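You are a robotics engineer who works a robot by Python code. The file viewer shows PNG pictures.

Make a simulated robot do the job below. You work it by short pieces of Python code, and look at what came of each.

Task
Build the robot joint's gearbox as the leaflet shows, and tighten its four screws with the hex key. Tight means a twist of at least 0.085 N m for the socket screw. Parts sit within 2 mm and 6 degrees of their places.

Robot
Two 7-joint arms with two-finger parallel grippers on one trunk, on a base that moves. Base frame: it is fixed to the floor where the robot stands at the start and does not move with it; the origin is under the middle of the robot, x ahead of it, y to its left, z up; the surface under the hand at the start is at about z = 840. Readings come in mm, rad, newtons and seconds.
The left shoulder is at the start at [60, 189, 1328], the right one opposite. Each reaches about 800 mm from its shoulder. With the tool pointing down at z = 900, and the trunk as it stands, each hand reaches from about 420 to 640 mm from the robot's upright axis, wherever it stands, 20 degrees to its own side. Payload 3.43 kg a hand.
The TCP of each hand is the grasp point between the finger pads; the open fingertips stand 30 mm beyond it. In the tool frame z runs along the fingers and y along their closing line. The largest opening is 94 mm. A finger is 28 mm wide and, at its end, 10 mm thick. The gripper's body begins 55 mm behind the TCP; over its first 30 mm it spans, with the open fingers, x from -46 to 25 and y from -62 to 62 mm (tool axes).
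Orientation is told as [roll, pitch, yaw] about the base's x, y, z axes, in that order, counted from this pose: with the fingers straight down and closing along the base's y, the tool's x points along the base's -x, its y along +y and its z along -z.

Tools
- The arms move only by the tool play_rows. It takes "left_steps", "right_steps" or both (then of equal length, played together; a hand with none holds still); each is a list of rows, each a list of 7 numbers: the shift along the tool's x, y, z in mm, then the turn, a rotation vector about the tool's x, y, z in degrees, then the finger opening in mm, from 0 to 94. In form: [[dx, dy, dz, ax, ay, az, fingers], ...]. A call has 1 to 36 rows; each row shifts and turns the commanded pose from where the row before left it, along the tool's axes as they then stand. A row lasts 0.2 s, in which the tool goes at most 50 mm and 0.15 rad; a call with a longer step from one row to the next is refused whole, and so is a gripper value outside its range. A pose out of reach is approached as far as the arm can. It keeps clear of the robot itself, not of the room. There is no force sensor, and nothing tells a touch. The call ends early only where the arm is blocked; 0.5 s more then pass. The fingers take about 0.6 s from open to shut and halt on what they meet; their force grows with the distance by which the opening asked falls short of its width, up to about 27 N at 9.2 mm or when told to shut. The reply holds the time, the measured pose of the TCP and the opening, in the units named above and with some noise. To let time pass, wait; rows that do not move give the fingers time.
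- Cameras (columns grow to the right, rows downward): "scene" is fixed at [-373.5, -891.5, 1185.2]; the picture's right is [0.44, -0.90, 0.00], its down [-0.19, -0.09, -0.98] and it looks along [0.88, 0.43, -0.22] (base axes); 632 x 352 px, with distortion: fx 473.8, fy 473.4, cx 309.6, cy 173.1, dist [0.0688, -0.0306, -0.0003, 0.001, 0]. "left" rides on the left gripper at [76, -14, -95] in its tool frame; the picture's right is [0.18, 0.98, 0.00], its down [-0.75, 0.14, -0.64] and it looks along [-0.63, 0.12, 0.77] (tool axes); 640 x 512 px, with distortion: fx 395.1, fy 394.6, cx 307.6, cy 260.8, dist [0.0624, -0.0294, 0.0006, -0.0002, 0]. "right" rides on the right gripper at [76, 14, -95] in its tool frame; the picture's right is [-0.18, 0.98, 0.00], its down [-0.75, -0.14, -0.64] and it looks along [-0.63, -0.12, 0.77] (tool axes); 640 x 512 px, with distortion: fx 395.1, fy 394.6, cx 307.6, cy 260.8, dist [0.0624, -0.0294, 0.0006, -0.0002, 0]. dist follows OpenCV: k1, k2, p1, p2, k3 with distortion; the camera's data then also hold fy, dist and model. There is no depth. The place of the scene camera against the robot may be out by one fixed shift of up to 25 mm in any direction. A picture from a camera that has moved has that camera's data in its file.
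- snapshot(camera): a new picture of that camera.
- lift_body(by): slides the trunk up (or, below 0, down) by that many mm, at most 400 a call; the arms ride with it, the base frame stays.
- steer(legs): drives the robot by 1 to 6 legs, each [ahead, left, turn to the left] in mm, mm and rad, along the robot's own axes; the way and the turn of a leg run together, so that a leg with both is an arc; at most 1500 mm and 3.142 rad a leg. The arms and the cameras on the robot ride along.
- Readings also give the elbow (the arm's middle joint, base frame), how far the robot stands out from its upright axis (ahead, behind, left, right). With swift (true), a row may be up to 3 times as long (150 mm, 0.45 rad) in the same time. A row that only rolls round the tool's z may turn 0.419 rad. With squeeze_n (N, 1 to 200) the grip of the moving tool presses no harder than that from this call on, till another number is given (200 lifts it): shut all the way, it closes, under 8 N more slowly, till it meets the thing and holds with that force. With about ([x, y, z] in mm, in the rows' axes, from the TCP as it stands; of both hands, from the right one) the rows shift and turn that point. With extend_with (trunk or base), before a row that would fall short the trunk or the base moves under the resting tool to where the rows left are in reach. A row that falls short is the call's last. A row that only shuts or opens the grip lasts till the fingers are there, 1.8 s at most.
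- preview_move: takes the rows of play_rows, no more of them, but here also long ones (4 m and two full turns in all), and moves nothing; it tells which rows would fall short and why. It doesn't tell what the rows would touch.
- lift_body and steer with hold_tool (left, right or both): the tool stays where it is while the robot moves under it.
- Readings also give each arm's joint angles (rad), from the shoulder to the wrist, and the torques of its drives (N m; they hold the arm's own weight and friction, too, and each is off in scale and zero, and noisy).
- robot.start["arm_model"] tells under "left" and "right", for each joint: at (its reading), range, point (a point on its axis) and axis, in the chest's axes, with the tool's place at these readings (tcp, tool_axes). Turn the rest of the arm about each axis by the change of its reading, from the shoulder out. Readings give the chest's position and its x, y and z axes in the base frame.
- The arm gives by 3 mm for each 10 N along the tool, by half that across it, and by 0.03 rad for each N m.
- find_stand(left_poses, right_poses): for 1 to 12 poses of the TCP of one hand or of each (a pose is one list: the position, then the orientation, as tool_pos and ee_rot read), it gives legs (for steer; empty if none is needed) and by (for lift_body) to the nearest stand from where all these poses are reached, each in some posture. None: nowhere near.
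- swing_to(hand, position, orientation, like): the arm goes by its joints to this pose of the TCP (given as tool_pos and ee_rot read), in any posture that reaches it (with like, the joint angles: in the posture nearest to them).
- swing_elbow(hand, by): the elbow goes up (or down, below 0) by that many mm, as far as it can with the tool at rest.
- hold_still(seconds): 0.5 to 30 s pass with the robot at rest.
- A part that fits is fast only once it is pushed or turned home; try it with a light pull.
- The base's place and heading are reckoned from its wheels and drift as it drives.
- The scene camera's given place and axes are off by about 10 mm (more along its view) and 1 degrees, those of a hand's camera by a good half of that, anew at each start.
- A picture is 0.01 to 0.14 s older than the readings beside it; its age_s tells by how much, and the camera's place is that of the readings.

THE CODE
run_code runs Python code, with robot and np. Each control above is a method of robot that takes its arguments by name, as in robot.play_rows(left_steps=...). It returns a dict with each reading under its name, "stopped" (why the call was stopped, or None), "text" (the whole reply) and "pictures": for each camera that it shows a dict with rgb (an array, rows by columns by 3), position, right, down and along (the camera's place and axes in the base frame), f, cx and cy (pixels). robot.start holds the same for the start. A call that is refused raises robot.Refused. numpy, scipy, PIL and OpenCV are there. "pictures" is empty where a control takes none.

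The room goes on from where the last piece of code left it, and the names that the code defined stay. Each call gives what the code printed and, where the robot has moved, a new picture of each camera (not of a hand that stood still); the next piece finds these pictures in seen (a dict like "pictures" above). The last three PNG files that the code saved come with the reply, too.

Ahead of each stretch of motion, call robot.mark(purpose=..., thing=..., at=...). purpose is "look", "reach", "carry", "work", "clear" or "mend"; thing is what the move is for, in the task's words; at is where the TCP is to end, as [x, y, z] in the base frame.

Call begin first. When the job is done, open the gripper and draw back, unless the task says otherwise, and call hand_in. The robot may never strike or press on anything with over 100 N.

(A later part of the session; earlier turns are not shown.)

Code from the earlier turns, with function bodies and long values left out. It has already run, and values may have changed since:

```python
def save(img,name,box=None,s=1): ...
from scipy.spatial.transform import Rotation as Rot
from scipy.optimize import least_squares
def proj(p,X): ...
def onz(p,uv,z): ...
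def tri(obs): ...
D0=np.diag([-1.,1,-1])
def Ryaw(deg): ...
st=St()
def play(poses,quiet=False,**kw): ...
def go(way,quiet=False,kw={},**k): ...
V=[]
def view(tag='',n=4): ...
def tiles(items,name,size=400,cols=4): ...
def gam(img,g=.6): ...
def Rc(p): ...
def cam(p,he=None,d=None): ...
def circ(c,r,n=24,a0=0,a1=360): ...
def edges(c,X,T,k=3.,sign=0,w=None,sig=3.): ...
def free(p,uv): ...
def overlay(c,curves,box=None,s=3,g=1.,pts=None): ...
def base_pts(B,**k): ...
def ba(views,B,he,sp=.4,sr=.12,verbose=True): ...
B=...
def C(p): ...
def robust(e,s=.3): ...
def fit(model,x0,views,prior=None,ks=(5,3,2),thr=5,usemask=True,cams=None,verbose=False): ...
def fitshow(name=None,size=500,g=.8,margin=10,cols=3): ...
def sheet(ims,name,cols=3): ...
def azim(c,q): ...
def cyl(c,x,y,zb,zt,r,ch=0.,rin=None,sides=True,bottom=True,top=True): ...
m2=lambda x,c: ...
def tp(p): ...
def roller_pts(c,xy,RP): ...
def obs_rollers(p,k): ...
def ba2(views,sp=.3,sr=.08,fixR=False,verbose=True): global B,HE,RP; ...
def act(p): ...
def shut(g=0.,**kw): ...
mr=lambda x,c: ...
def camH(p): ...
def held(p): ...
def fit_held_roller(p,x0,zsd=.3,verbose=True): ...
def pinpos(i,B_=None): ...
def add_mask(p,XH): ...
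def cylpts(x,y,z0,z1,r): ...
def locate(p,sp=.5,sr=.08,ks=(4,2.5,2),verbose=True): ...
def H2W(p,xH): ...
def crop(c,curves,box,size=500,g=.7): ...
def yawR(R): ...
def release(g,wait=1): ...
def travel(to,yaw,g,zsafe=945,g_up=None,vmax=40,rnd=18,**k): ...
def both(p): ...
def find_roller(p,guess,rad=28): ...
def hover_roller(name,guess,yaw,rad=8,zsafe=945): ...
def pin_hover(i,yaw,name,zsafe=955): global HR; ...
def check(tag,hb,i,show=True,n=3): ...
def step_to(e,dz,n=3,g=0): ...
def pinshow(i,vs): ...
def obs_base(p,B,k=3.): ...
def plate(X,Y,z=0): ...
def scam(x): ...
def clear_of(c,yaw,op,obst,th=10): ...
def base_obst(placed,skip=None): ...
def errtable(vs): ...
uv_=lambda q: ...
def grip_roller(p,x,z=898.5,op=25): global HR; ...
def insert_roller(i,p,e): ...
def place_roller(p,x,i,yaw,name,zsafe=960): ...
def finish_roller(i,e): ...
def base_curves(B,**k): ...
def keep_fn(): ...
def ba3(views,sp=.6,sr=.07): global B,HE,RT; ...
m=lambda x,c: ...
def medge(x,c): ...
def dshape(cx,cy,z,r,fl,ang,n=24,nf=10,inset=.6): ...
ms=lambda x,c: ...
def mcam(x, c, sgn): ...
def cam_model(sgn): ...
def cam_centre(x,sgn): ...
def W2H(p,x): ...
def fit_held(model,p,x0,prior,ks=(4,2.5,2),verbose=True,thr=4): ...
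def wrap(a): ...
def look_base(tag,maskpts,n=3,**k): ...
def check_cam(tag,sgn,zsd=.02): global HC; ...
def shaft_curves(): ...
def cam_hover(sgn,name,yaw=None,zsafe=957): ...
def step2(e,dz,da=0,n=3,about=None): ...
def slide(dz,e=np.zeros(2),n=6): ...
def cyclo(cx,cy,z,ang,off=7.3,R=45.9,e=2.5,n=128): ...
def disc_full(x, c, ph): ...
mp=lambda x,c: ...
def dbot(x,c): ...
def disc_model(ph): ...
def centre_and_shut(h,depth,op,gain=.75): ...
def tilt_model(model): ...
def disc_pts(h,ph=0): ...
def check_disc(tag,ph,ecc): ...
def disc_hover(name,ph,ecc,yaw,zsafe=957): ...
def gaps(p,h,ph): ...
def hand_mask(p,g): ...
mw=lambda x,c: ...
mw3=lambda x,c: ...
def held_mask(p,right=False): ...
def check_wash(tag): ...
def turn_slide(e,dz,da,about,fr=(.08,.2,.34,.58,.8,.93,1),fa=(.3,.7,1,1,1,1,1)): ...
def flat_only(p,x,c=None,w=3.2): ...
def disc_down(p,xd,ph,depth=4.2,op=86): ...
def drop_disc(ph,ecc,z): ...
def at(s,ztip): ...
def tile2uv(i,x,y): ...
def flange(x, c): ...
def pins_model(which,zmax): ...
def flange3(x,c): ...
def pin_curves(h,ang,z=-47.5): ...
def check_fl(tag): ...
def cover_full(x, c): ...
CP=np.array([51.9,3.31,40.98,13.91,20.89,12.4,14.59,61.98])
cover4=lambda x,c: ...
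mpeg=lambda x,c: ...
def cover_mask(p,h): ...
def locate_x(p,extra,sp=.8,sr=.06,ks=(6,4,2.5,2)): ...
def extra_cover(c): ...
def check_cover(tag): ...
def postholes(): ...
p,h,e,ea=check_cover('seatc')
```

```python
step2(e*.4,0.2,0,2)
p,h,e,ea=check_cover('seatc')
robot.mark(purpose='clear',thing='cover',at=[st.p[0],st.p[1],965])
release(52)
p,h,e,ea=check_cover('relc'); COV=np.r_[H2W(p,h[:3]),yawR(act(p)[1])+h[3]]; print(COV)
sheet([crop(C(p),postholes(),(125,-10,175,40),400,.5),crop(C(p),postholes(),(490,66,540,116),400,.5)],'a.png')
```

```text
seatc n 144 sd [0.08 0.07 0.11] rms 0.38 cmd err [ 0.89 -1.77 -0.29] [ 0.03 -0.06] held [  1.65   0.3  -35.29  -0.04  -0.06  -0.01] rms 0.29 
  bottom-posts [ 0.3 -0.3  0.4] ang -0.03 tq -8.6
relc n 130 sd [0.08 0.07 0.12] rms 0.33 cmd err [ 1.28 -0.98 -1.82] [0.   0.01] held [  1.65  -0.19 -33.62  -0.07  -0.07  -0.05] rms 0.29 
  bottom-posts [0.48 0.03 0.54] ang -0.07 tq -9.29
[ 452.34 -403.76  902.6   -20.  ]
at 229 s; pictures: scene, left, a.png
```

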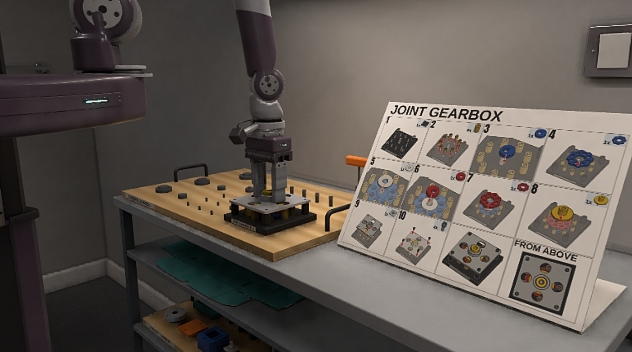

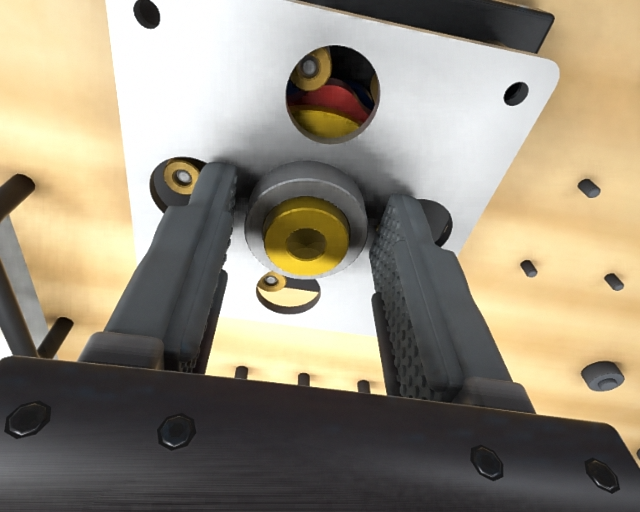

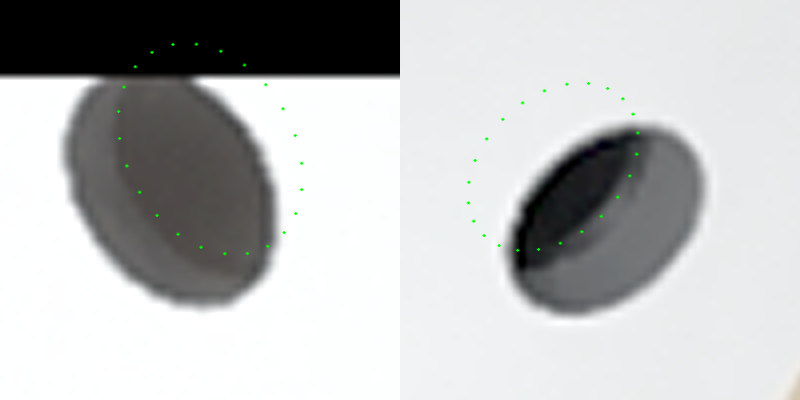

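```python
VV={q['tag']:q for q in V}
for t in ('hov_wash','down_wash','hi_wash'): VV[t].pop('mask',None)
print(tri([(C(VV['hov_wash']),(52,116)),(C(VV['hi_wash']),(158,41)),(C(VV['hov1']),(597,414)) ][:2]))
a=VV['hov_wash']['rgb'];b=VV['down_wash']['rgb'];c5=VV['hov_5']['rgb'];c3=VV['hov_3']['rgb']
tiles([(gam(a,.7),(68,103),42),(gam(a,.7),(93,225),35),(gam(b,.7),(60,250),38),(gam(c5,.7),(166,18),30),(gam(c3,.7),(457,294),28),(gam(c3,.7),(548,296),28),(gam(VV['hi_wash']['rgb'],.7),(164,38),22),(gam(VV['hi_wash']['rgb'],.7),(167,122),22)],'a.png',420,4)
for t,uvs in (('hov_3',((461,309),(556,311))),('hov_wash',((52,116),(81,242),(97,322))),('hi_wash',((158,41),(163,128))),('hov_5',((160,20),))):
    for z in (878,881): print(t,z,[onz(C(VV[t]),uv,z)[:2] for uv in uvs])
```

```text
(array([ 636.2 , -392.26,  877.94]), [array([-0.2, -0.2]), array([0.1, 0.1])])
hov_3 878 [array([ 622.66, -433.77]), array([ 638.14, -391.15])]
hov_3 881 [array([ 619.11, -434.28]), array([ 634.25, -392.61])]
hov_wash 878 [array([ 636.26, -392.3 ]), array([ 620.88, -435.  ]), array([ 605.49, -475.83])]
hov_wash 881 [array([ 638.35, -391.49]), array([ 623.38, -433.05]), array([ 608.41, -472.79])]
hi_wash 878 [array([ 636.2, -392.2]), array([ 621.18, -434.54])]
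hi_wash 881 [array([ 637.31, -391.76]), array([ 622.49, -433.54])]
hov_5 878 [array([ 652.18, -347.28])]
hov_5 881 [array([ 651.14, -346.96])]
at 229 s; pictures: a.png
```

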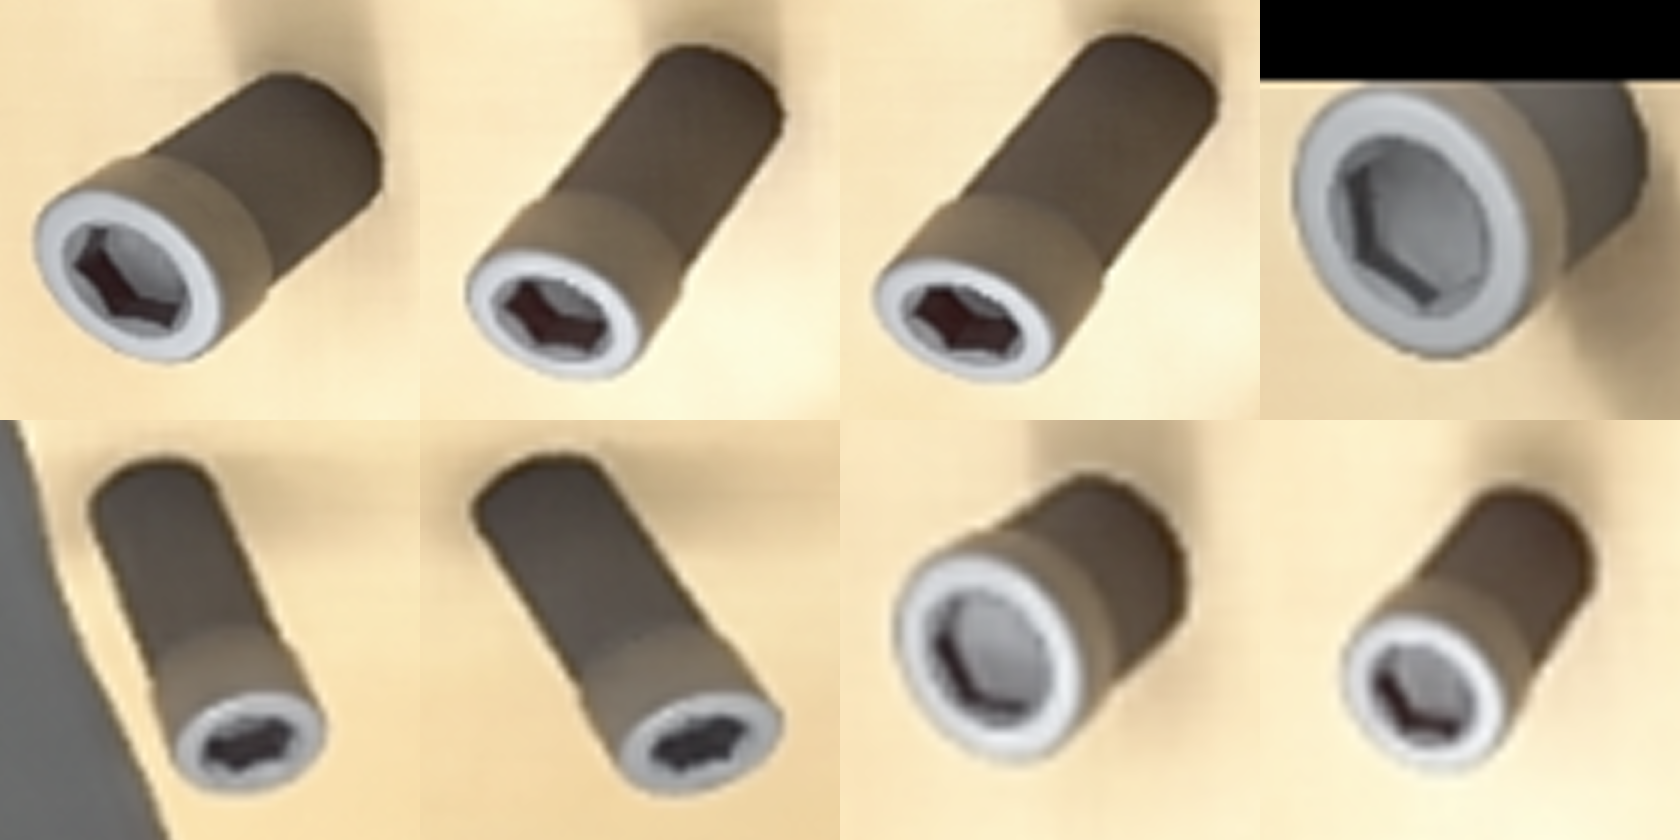

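```python
SCR={1:(651.9,-348.3),2:(636.7,-391.9),3:(621.4,-434.3),4:(605.8,-476.5)}
def screw_full(x,c):
    # x,y,top z, head r, head h, chamfer r of the socket, tube r, top chamfer
    return cyl(c,x[0],x[1],x[2]-x[4],x[2],x[3],x[7],x[5])+cyl(c,x[0],x[1],855.9,x[2]-x[4]-1,x[6],top=False)
def hover_screw(n,yaw=-20,zsafe=966):
    t=np.array(SCR[n])-(Ryaw(yaw)@D0@[.5,.3,0])[:2]
    robot.mark(purpose='reach',thing='screw %d'%n,at=[t[0],t[1],906])
    travel(np.r_[t,925],yaw,28,zsafe)
    p=view('hov_s%d'%n); p['d']=np.r_[both(p),0,0,0]; return p
p=hover_screw(1)
xs=fit(screw_full,[*SCR[1],878.4,5,6,3.2,4.5,.3],[p],prior=[5,5,2,1,1,1,1,.3],ks=(8,5,3,2),verbose=True); ims=fitshow(size=500)
fit(screw_full,[*SCR[2],878.4,5,6,3.2,4.5,.3],[VV['hov_wash'],VV['hi_wash'],VV['hov_3']],prior=[5,5,2,1,1,1,1,.3],ks=(4,3,2),verbose=True); ims+=fitshow(size=500); sheet(ims,'a.png',4)
print(W2H(p,np.r_[xs[:3],0]))
```

```text
t 231.4 cmd [ 651.33 -348.41  925.  ] [  0.   0. -20.] meas [652.9, -348.7, 923.8] [  0.06  -0.11 -19.71] w 28.0  
fit [ 653.87 -349.11  879.34    4.72    6.16    4.74    4.46   -0.03] +- [0.09 0.03 0.17 0.04 0.18 0.05 0.04 0.05] rms 0.32 [110]
fit [ 637.09 -391.95  878.47    4.81    4.79    3.8     4.3     0.87] +- [0.03 0.02 0.04 0.03 0.09 0.03 0.03 0.04] rms 0.60 [104, 110, 108]
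[  1.87  -0.07 -45.37  19.94]
at 231 s; pictures: scene, left, a.png
```

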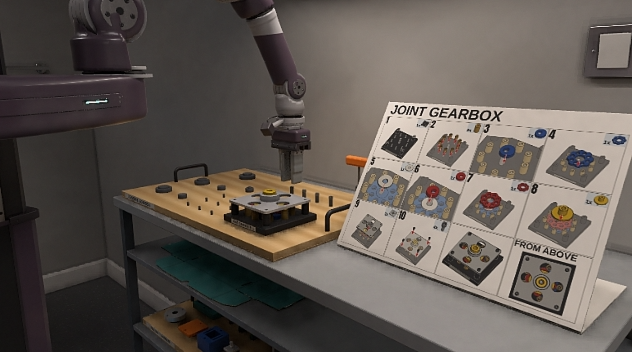

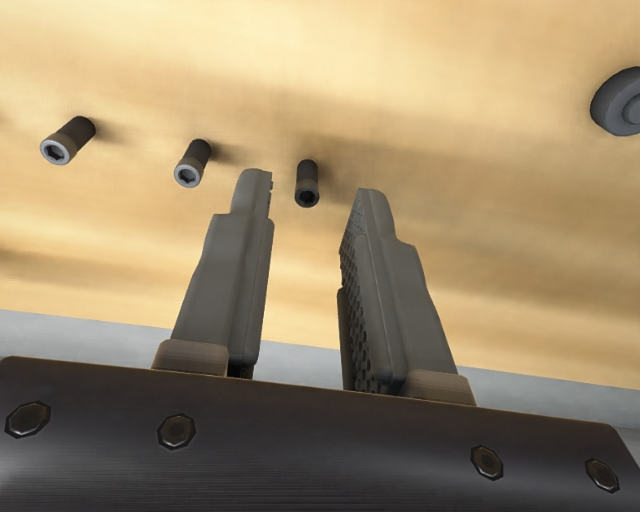

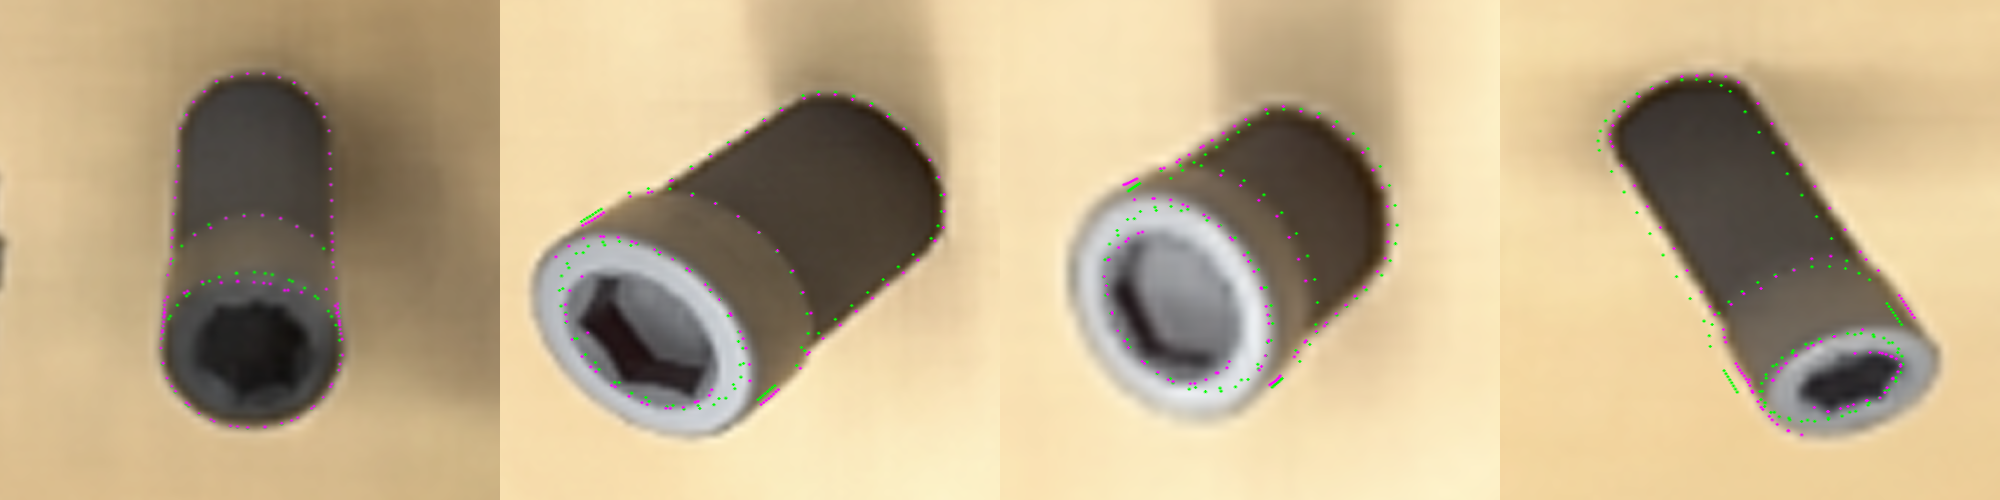

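```python
import inspect
print(st.p, yawR(st.R), st.g)
```

```text
[ 651.33 -348.41  925.  ] -19.999999999999996 28.0
at 231 s; pictures: none, as the robot has not moved
```

```python
p=view('hov_s1b',6); p['d']=np.r_[both(p),0,0,0]
c=C(p)
from PIL import Image
Image.fromarray(np.clip(p['rgb'],0,255).astype(np.uint8)).resize((1280,1024)).save('full.png')
q=proj(c,np.array([[*SCR[1],875.]]))[0]; print(q)
box=(int(q[0]-40),int(q[1]-40),int(q[0]+40),int(q[1]+40))
im=crop(c,[],box,800,.6)
Image.fromarray(im).save('c.png')
print(CP)
```

```text
[307.75 186.53]
[51.9   3.31 40.98 13.91 20.89 12.4  14.59 61.98]
at 231 s; pictures: full.png, c.png
```

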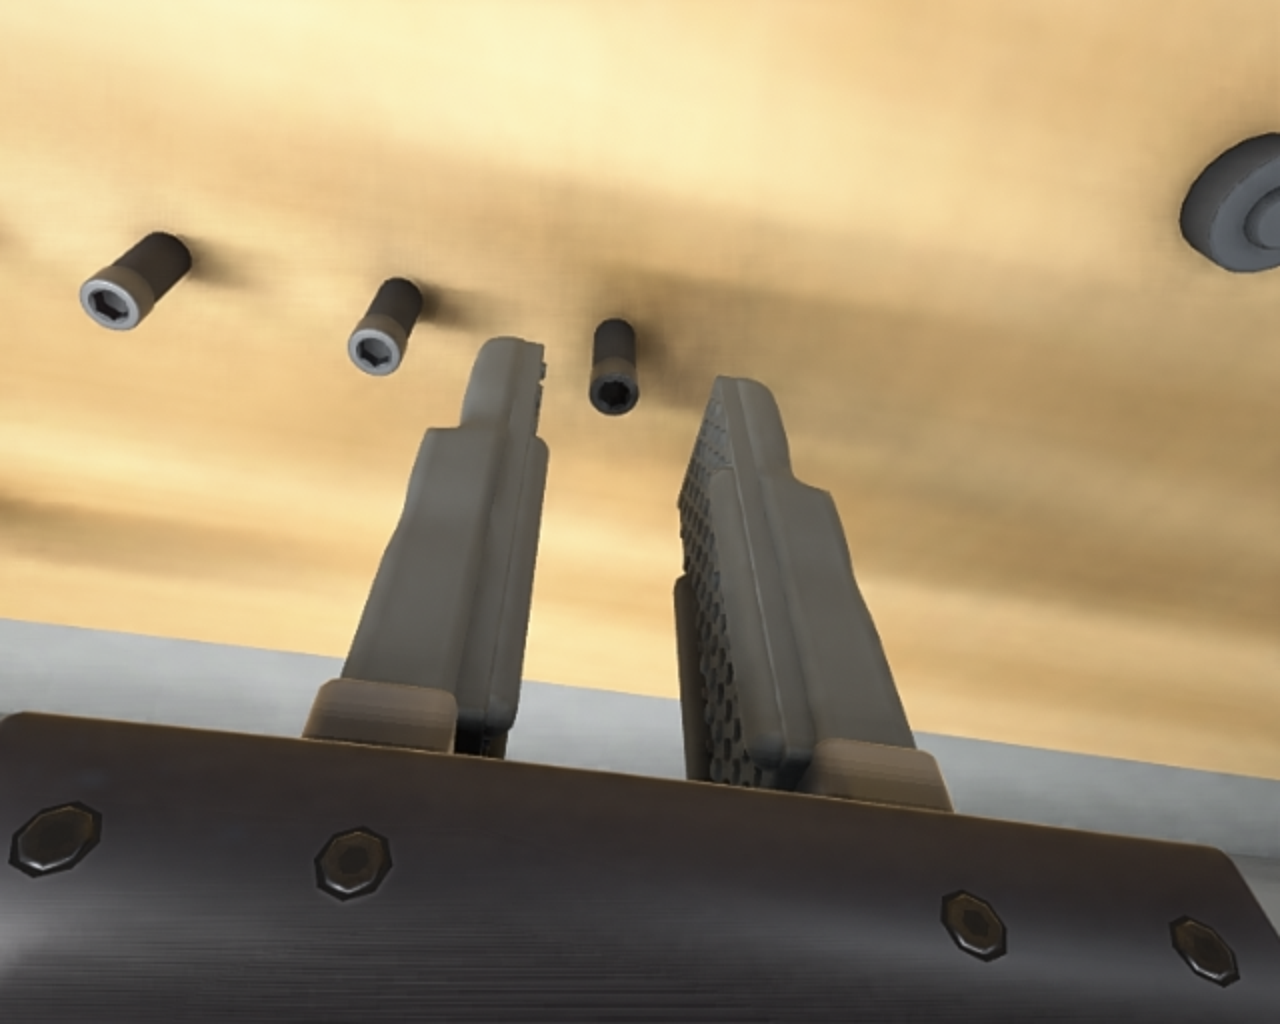

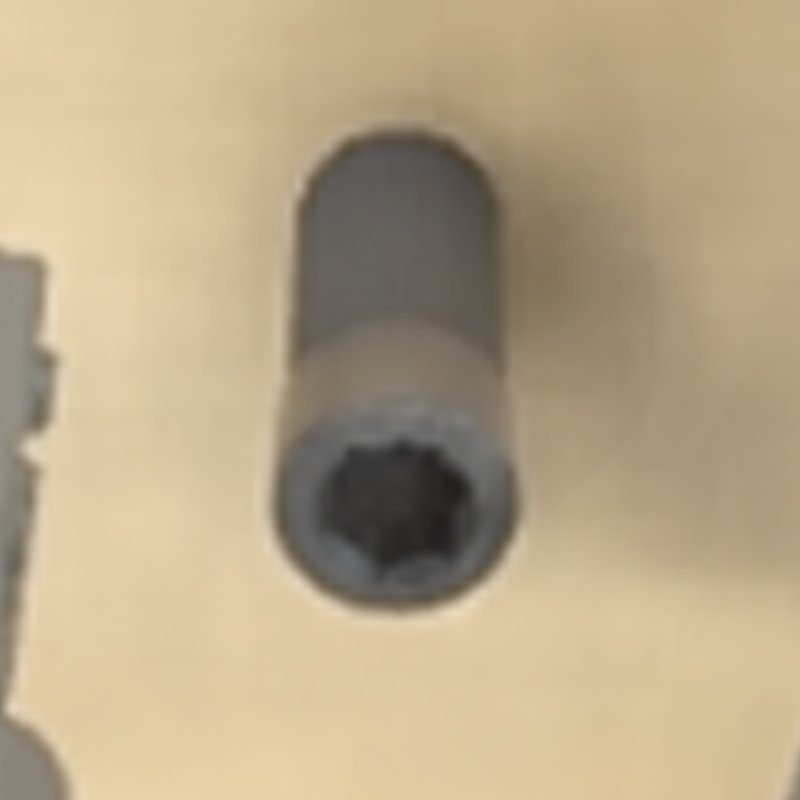

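```python
def scr_out(c,x,y,zt,r=5.,h=6.,rt=4.5,ch=.4,zb=855.9):
    a=azim(c,(x,y))
    o=[circ((x,y,zt-ch),r,18,a+180-80,a+180+80), circ((x,y,zt),r-ch,14,a-70,a+70), circ((x,y,zt-h),r,14,a-70,a+70)]
    o+=cyl(c,x,y,zt-h,zt,r,top=False,bottom=False)
    if zb is not None: o+=cyl(c,x,y,zb,zt-h,rt,top=False)
    return o
def m3(x,c):
    o=[]
    for i in range(3): o+=scr_out(c,x[2*i],x[2*i+1],x[6],x[7],x[8],x[9],x[10],x[11])
    return o
x0=[653.3,-348.9,638,-392.5,622.7,-435,878.4,5,6,4.5,.4,855.9]
x=fit(m3,x0,[p],prior=[3]*6+[3,.3,.5,.3,.2,2],ks=(4,2.5,1.5),verbose=True)
fitshow('f.png',1200)
print(act(p)[0],W2H(p,[x[0],x[1],x[6],0]))
print(np.linalg.norm(x[0:2]-x[2:4]),np.linalg.norm(x[4:6]-x[2:4]))
```

```text
fit [ 654.09 -349.15  638.63 -391.74  623.17 -434.31  878.96    4.86    6.01    4.48    0.13  855.5 ] +- [0.73 0.13 0.59 0.52 0.45 0.92 1.24 0.05 0.1  0.05 0.04 1.46] rms 0.24 [272]
[ 652.07 -348.37  924.71] [  2.09  -0.04 -45.75  19.94]
45.30617684667854 45.29329491299508
at 231 s; pictures: f.png
```

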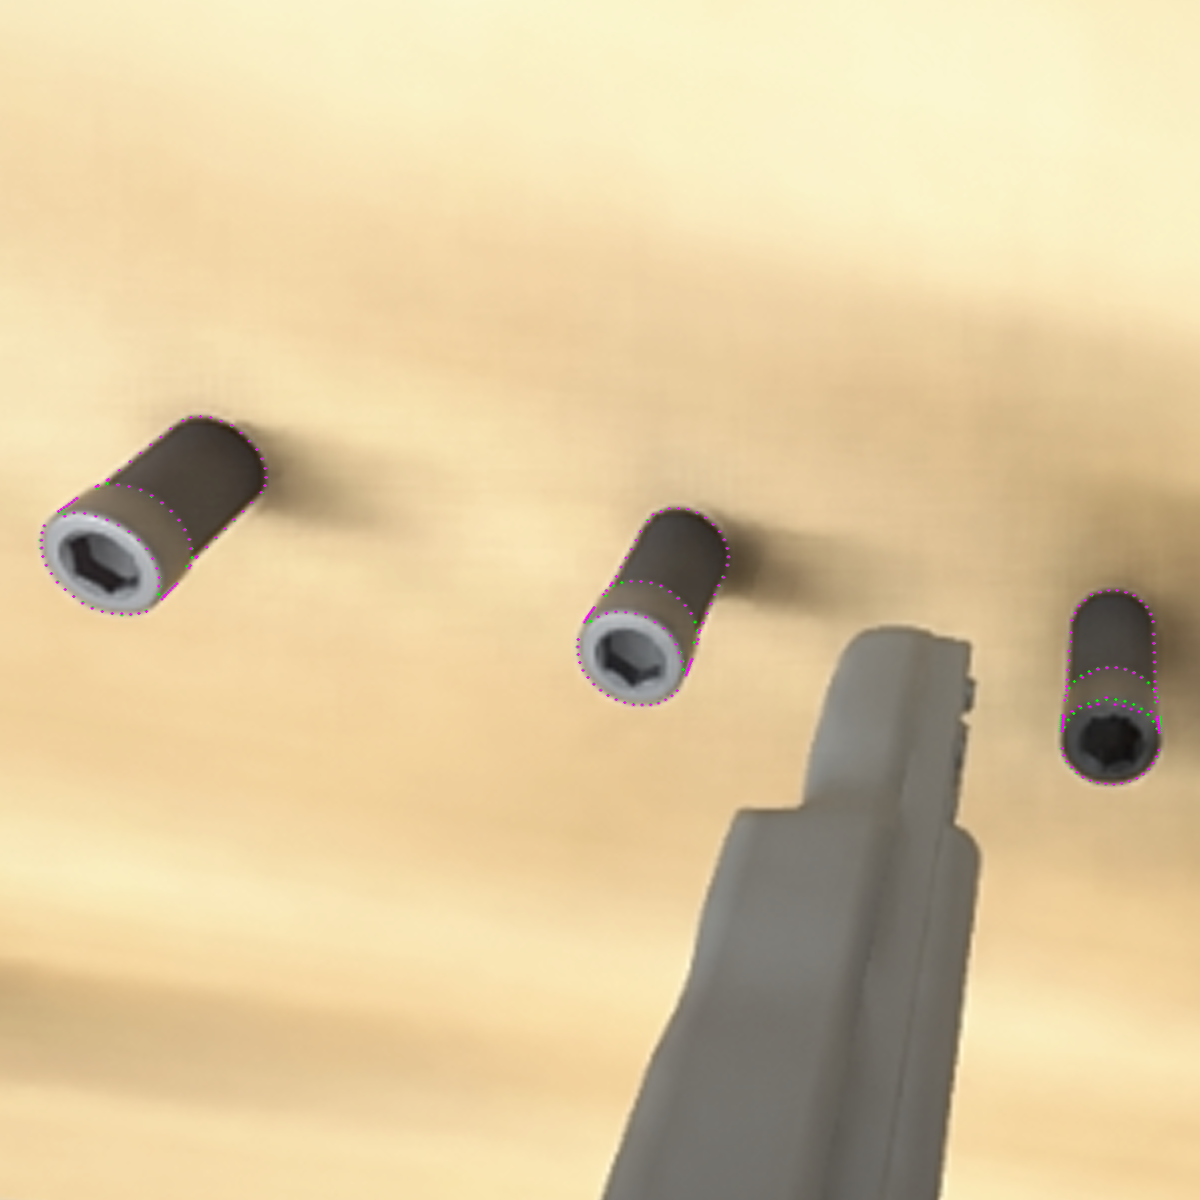

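```python
robot.mark(purpose='reach',thing='screw 1',at=[652.3,-349.1,906.6])
d=(st.R@D0@[1.2,-.3,0])
q0=st.p.copy(); fs=np.cumsum([.6,1,1,.7,.35]); fs/=fs[-1]
play([(q0+d*min(1,2*f)-[0,0,18.3*f],st.R,28-8*f) for f in fs])
p=view('at_s1',5); p['d']=np.r_[both(p),0,0,0]
def m3f(x,c):
    o=[]
    for i in range(len(x)//2): o+=scr_out(c,x[1+2*i],x[2+2*i],x[0],4.86,6,4.48,.13,x[0]-23.3)
    return o
x=fit(m3f,[878.6,653.9,-349.1,638.5,-391.7,623.1,-434.3],[p],prior=[3]*7,ks=(5,3,1.5),verbose=True)
fitshow('f.png',1000)
print(act(p)[0],W2H(p,[x[1],x[2],x[0],0]))
print(np.linalg.norm(x[1:3]-x[3:5]),np.linalg.norm(x[5:7]-x[3:5]))
```

```text
t 233.1 cmd [ 652.35 -349.1   906.7 ] [  0.   0. -20.] meas [655.3, -350.2, 906.2] [  0.11   0.23 -19.82] w 19.7  
fit [ 878.84  653.25 -348.78  637.89 -391.29  622.55 -433.68] +- [0.17 0.11 0.03 0.09 0.08 0.07 0.14] rms 0.26 [272]
[ 654.   -349.61  905.92] [ -0.88   0.42 -27.08  19.82]
45.197365379687284 45.076643750787255
at 233 s; pictures: scene, left, f.png
```

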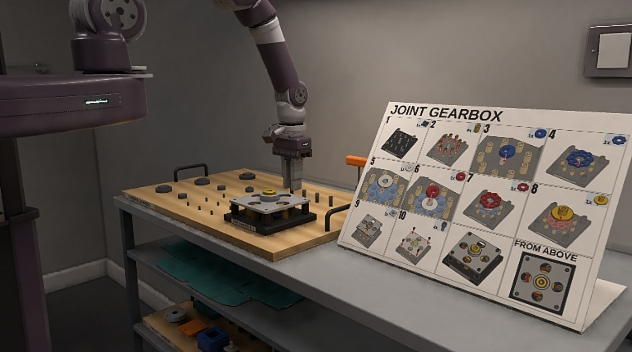

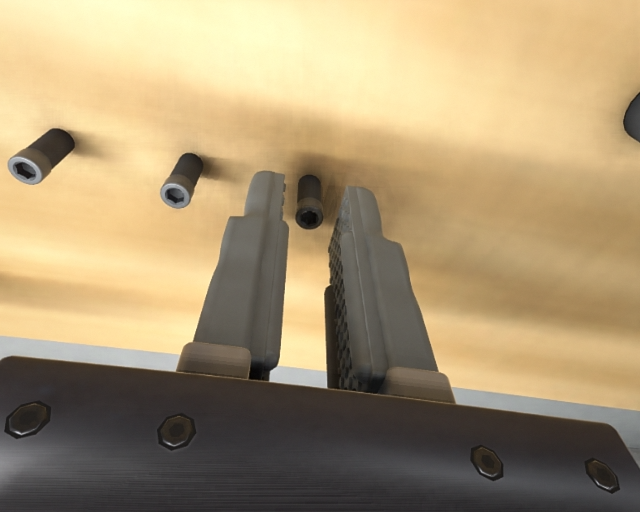

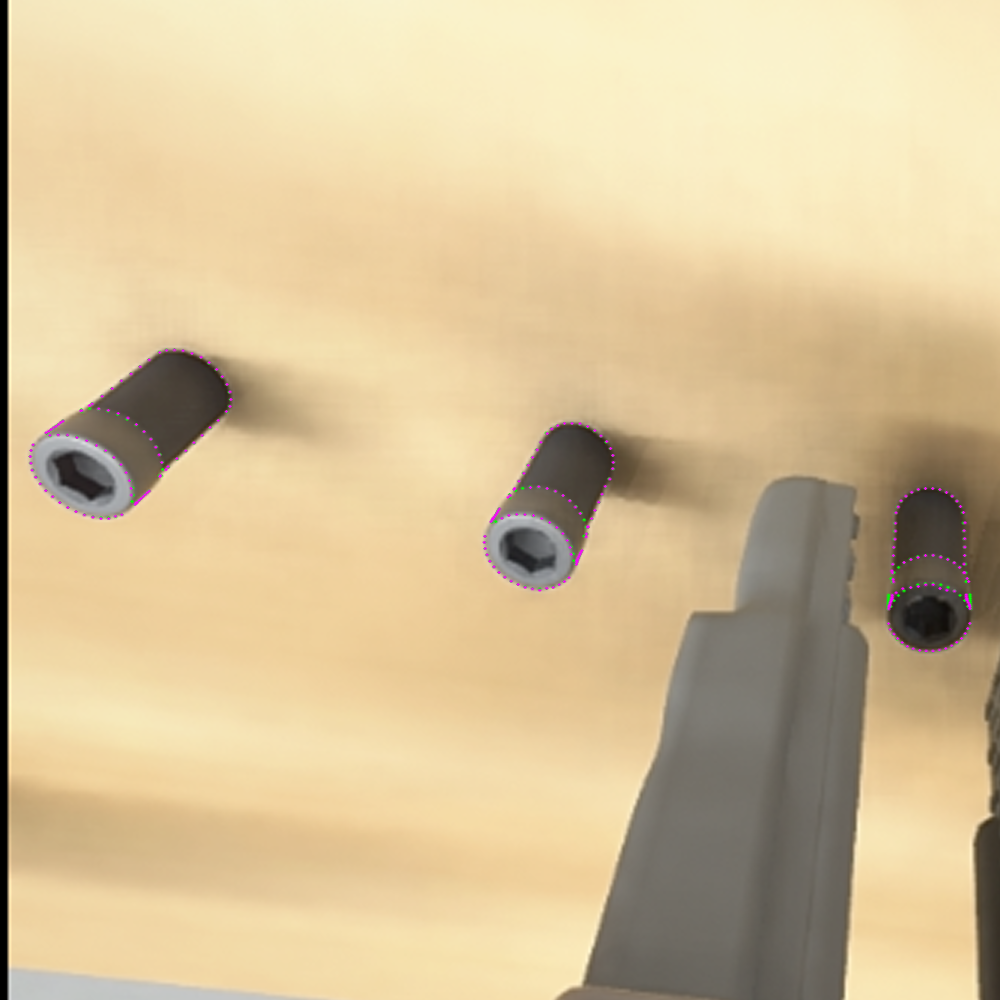

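```python
r=shut()
w=r['left_gripper_width']
HOLE={k:plate(51.88*np.sqrt(2)*np.cos(np.radians(k)),51.88*np.sqrt(2)*np.sin(np.radians(k)),898.3)[:2] for k in (135,225,315,45)}
print(HOLE)
assert 6<w<11
pg=view('grip_s1',4); pg['d']=np.r_[both(pg),0,0,0]
x=fit(m3f,x,[pg],prior=[3]*7,ks=(4,2.5,1.5),verbose=True)
print(W2H(pg,[x[1],x[2],x[0],0]))
yaw=100; t=HOLE[135]-(Ryaw(yaw)@D0@[-.8,.3,0])[:2]
robot.mark(purpose='carry',thing='screw 1',at=[t[0],t[1],945])
q0=st.p.copy()
go([(np.r_[q0[:2],932],st.R,0),(np.r_[q0[:2],972],Ryaw(-10),0),(np.r_[t,972],Ryaw(yaw-4),0),(np.r_[t,963],Ryaw(yaw),0)],vmax=25,rnd=14)
p=view('hov_h135',6); p['d']=np.r_[both(p),0,0,0]
print(st.r['left_joint_pos'] if 'left_joint_pos' in st.r else [k for k in st.r.keys()])
Image.fromarray(p['rgb']).resize((1280,1024),Image.BICUBIC).save('full.png')
```

```text
t 233.6 cmd [ 652.35 -349.1   906.7 ] [  0.   0. -20.] meas [655.3, -350.0, 906.3] [ -0.17  -0.06 -19.82] w 8.8  
{135: array([ 518.32, -372.7 ]), 225: array([ 420.78, -337.32]), 315: array([ 385.4 , -434.87]), 45: array([ 482.94, -470.25])}
fit [ 879.38  653.34 -348.36  637.93 -390.87  622.65 -433.19] +- [0.19 0.15 0.1  0.1  0.09 0.07 0.15] rms 0.20 [195]
[ -0.99   0.48 -26.84  19.73]
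t 237.8 cmd [ 518.48 -371.86  963.  ] [  0.   0. 100.] meas [518.8, -375.2, 961.0] [  0.11  -0.11 100.15] w 8.6  
['stopped', 'text', 'clock', 'left_tool_pos', 'left_ee_rot', 'left_gripper_width', 'left_joint angles', 'left_joint torques', 'left_elbow', 'right_tool_pos', 'right_ee_rot', 'right_gripper_width', 'right_joint angles', 'right_joint torques', 'right_elbow', "left joints allow a turn about the tool's z of", 'trunk travel left (down, up)', 'robot x, y, heading', 'stands out', 'chest position', 'chest axes', 'pictures']
at 238 s; pictures: scene, left, full.png
```

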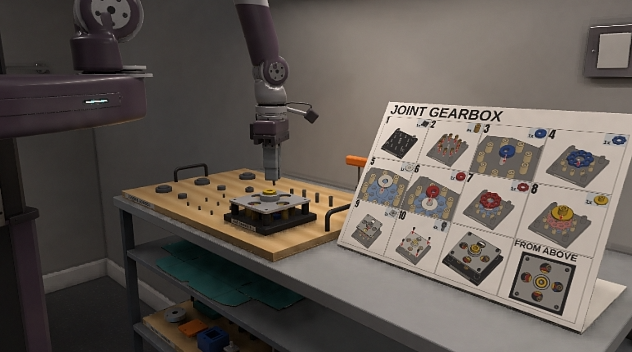

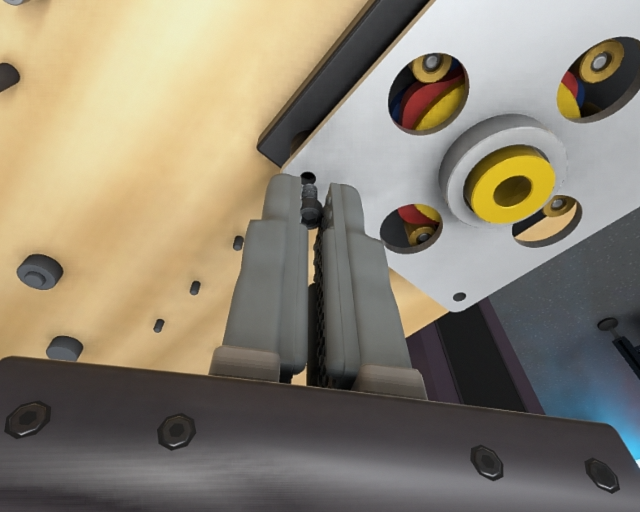

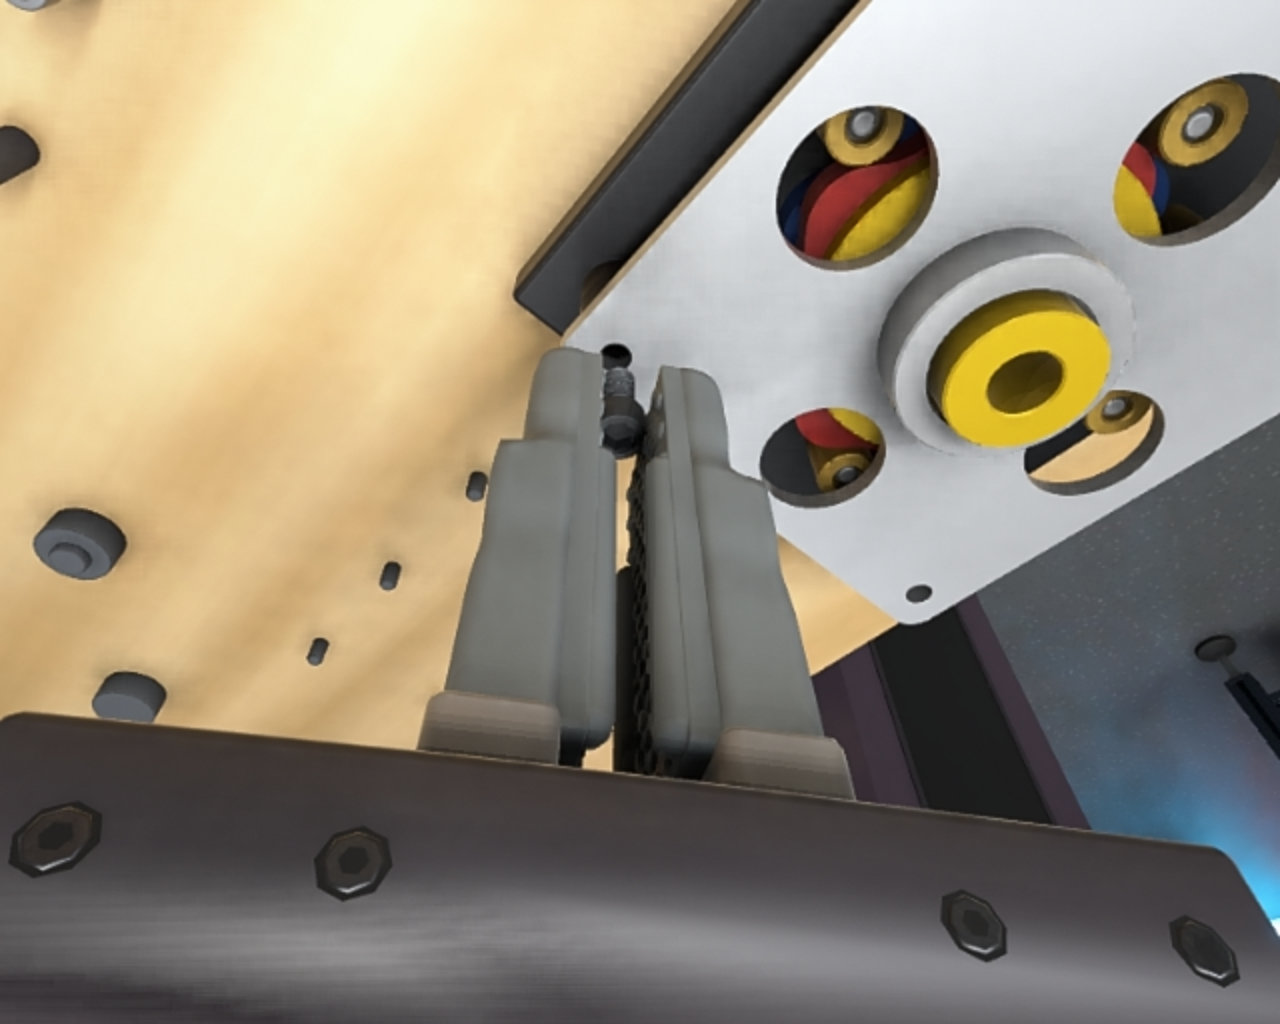

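```python
def loc_cover(p,cov=None,sp=2.,sr=.08,ks=(8,5,3,2),extra=None):
    cov=COV if cov is None else cov
    if 'd' not in p: p['d']=np.r_[both(p),0,0,0]
    d0=np.r_[both(p),0,0,0]
    for k in ks:
        c=C(p); m=cover4(np.array(cov),c)+(extra(c) if extra else []); X2=np.vstack([a[0] for a in m]); T2=np.vstack([a[1] for a in m])
        q2,n2,s=edges(c,X2,T2,k); ok=(s>6)&free(p,proj(c,X2)); XX=X2[ok]; qq=q2[ok]; nn=n2[ok]
        f=least_squares(lambda d:np.r_[robust(((proj(cam(p,d=d),XX)-qq)*nn).sum(1))/.5,(d-d0)[:3]/sp,d[3:]/sr],p['d'],method='lm'); p['d']=f.x
    p['used']=(XX,qq); p['sd']=np.sqrt(np.diag(np.linalg.inv(f.jac.T@f.jac)))[:3]; p['rms']=np.sqrt(np.mean(f.fun[:-6]**2))*.5
    return p['d']
free(p,np.zeros((1,2)))
add_mask(p,cylpts(-1,.4,-49,-26,5.5)) if False else None
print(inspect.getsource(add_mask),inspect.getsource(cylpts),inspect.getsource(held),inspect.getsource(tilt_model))
print(loc_cover(p),p['sd'],p['rms'],len(p['used'][0]),act(p)[0])
save(overlay(C(p),[p['used'][0]],None,2,1,p['used'][1]),'o.png') if False else Image.fromarray(overlay(C(p),[p['used'][0]],None,2,1,p['used'][1])).save('o.png')
Image.fromarray(crop(C(p),[],(275,165,345,235),900,.5)).save('c.png')
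print(st.r['left_joint angles'],st.r['left_joint torques'],st.r["left joints allow a turn about the tool's z of"])
```

```text
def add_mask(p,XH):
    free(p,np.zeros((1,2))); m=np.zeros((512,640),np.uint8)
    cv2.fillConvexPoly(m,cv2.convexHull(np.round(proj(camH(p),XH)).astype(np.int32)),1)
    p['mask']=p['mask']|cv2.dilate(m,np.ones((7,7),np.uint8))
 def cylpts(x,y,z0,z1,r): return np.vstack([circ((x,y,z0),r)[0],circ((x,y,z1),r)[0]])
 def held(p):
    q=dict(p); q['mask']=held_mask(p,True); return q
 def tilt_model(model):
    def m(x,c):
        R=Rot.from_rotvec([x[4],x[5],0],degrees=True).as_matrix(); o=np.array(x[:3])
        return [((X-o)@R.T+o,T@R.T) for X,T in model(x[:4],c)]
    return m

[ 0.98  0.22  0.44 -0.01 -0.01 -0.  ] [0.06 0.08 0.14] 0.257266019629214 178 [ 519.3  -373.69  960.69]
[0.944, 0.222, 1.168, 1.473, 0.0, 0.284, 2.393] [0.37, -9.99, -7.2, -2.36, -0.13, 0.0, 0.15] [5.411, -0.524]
at 238 s; pictures: o.png, c.png
```

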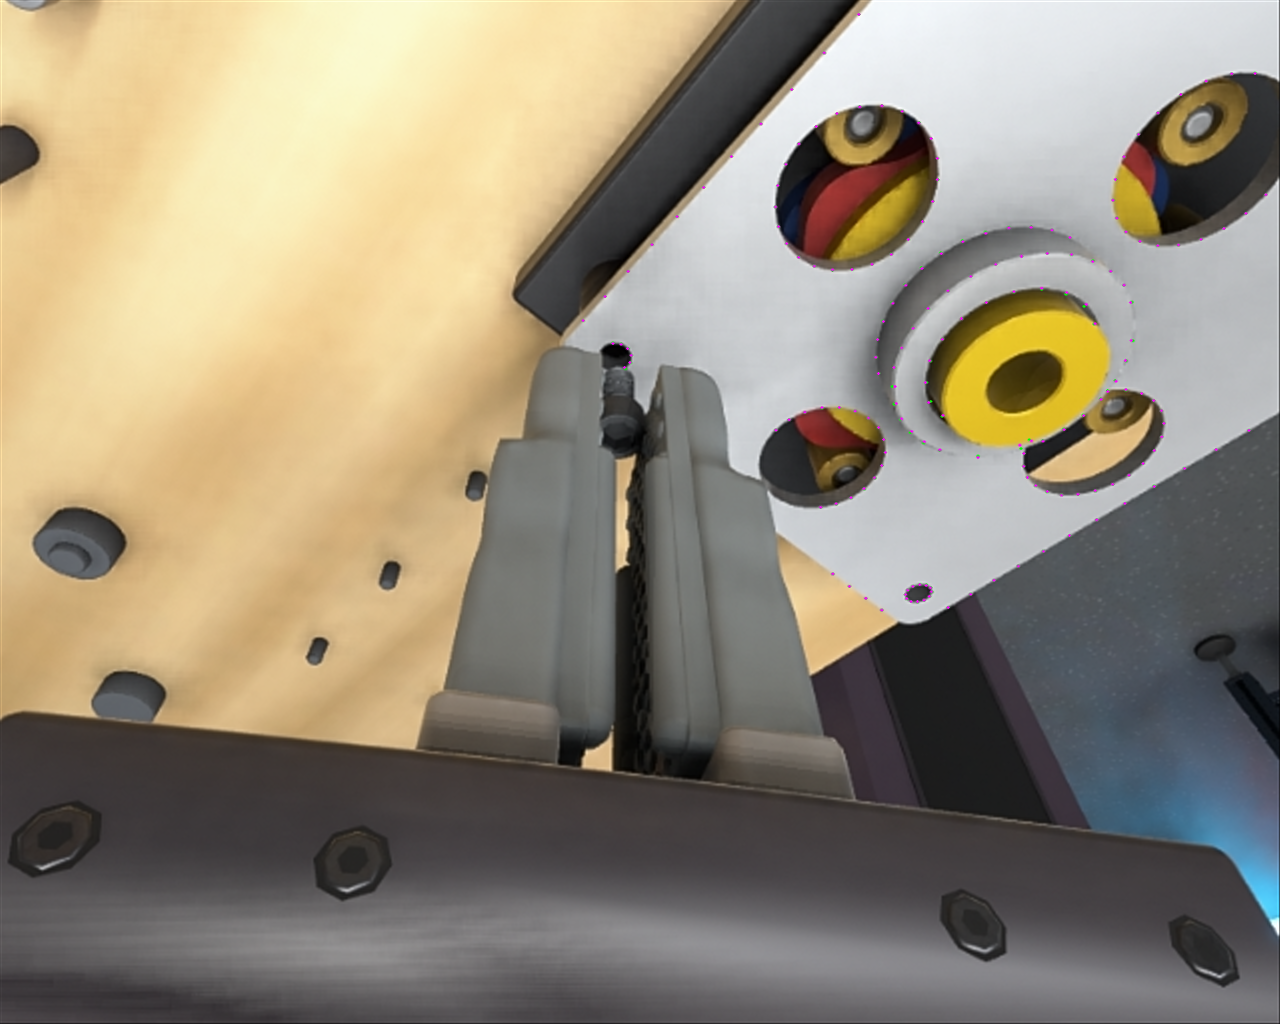

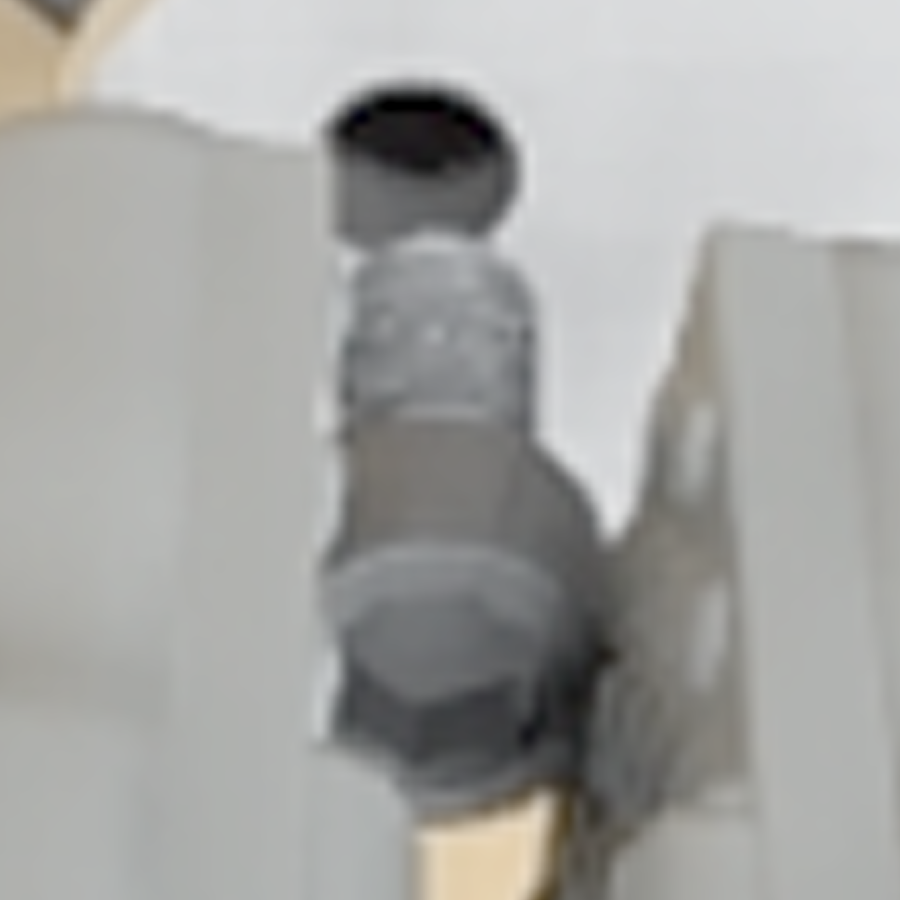

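```python
def scr_held(x,c):
    # x,y,ztop, L, tilt about x, tilt about y, shank r
    a=azim(c,(x[0],x[1])); zt=x[2]; L=x[3]; rs=x[6]
    o=[circ((x[0],x[1],zt-.13),4.86,8,a+180-45,a+180+20), circ((x[0],x[1],zt),4.73,12,a-50,a+50), circ((x[0],x[1],zt-6),4.86,14,a-70,a+50)]
    o+=cyl(c,x[0],x[1],zt-6-L+.7,zt-6-3.,rs,top=False)
    R=Rot.from_rotvec([x[4],x[5],0],degrees=True).as_matrix(); q=np.array([x[0],x[1],zt-3])
    return [((X-q)@R.T+q,T@R.T) for X,T in o]
cH=camH(p)
x0=np.array([-.95,.4,-26.9,16,0,0,3.])
xs=fit(scr_held,x0,[p],prior=[.5,.5,.3,2,3,1,.2],cams=[cH],ks=(2.5,2,1.5),usemask=False,verbose=True,thr=4)
a=crop(cH,[np.vstack([m[0] for m in scr_held(x0,cH)])],(275,165,345,235),800,.5)
b=fitshow(None,800,.5)[0]
sheet([a,b],'c.png',2)
```

```text
fit [ -0.76   0.39 -26.96  13.84   0.27   0.69   2.91] +- [0.18 0.08 0.27 0.36 0.33 0.62 0.04] rms 0.36 [57]
at 238 s; pictures: c.png
```

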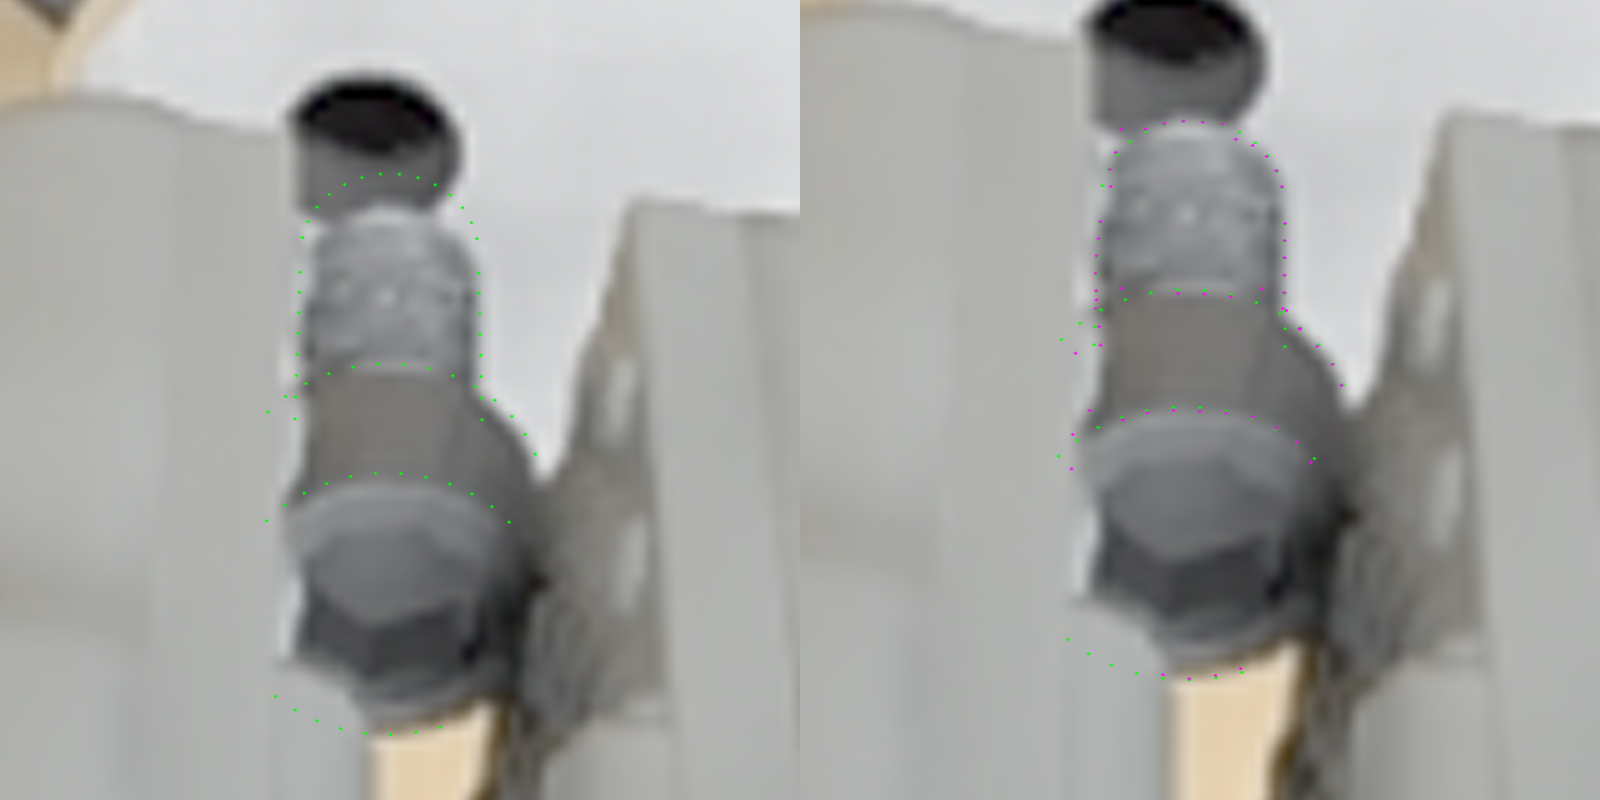

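```python
def scr_held(x,c):
    a=azim(c,(x[0],x[1])); zt=x[2]; L=x[3]; rs=x[6]
    o=[circ((x[0],x[1],zt-.13),4.86,8,a+180-30,a+180+10), circ((x[0],x[1],zt),4.73,12,a-40,a+40), circ((x[0],x[1],zt-6),4.86,14,a-25,a+65)]
    o+=cyl(c,x[0],x[1],zt-6-L+.7,zt-6-4.,rs,top=False)
    R=Rot.from_rotvec([x[4],x[5],0],degrees=True).as_matrix(); q=np.array([x[0],x[1],zt-3])
    return [((X-q)@R.T+q,T@R.T) for X,T in o]
for x0 in ([-.95,.4,-26.9,14,0,0,2.9],[-.95,.4,-26.9,16,0,-4,2.9]):
    xs=fit(scr_held,x0,[p],prior=[.5,.5,.2,3,3,8,.2],cams=[cH],ks=(2,1.5),usemask=False,verbose=True,thr=4)
fitshow('c.png',800,.5)
def covhole(k,cov=None):
    cov=COV if cov is None else cov
    o=[np.array(cov[:2])+51.9*np.sqrt(2)*np.array([np.cos(np.radians(cov[3]+45+90*i)),np.sin(np.radians(cov[3]+45+90*i))]) for i in range(4)]
    return min(o,key=lambda q:np.linalg.norm(q-HOLE[k]))
print(covhole(135),HOLE[135],H2W(p,[-.7,.45,-47]))
```

```text
fit [ -0.83   0.36 -26.9   13.45   0.21   1.38   2.91] +- [0.13 0.08 0.19 0.41 0.42 0.75 0.04] rms 0.30 [55]
fit [ -0.82   0.36 -26.9   13.54   0.24   1.23   2.91] +- [0.13 0.08 0.19 0.42 0.42 0.75 0.04] rms 0.30 [55]
[ 518.86 -372.74] [ 518.32 -372.7 ] [ 518.79 -374.32  913.69]
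at 238 s; pictures: c.png
```

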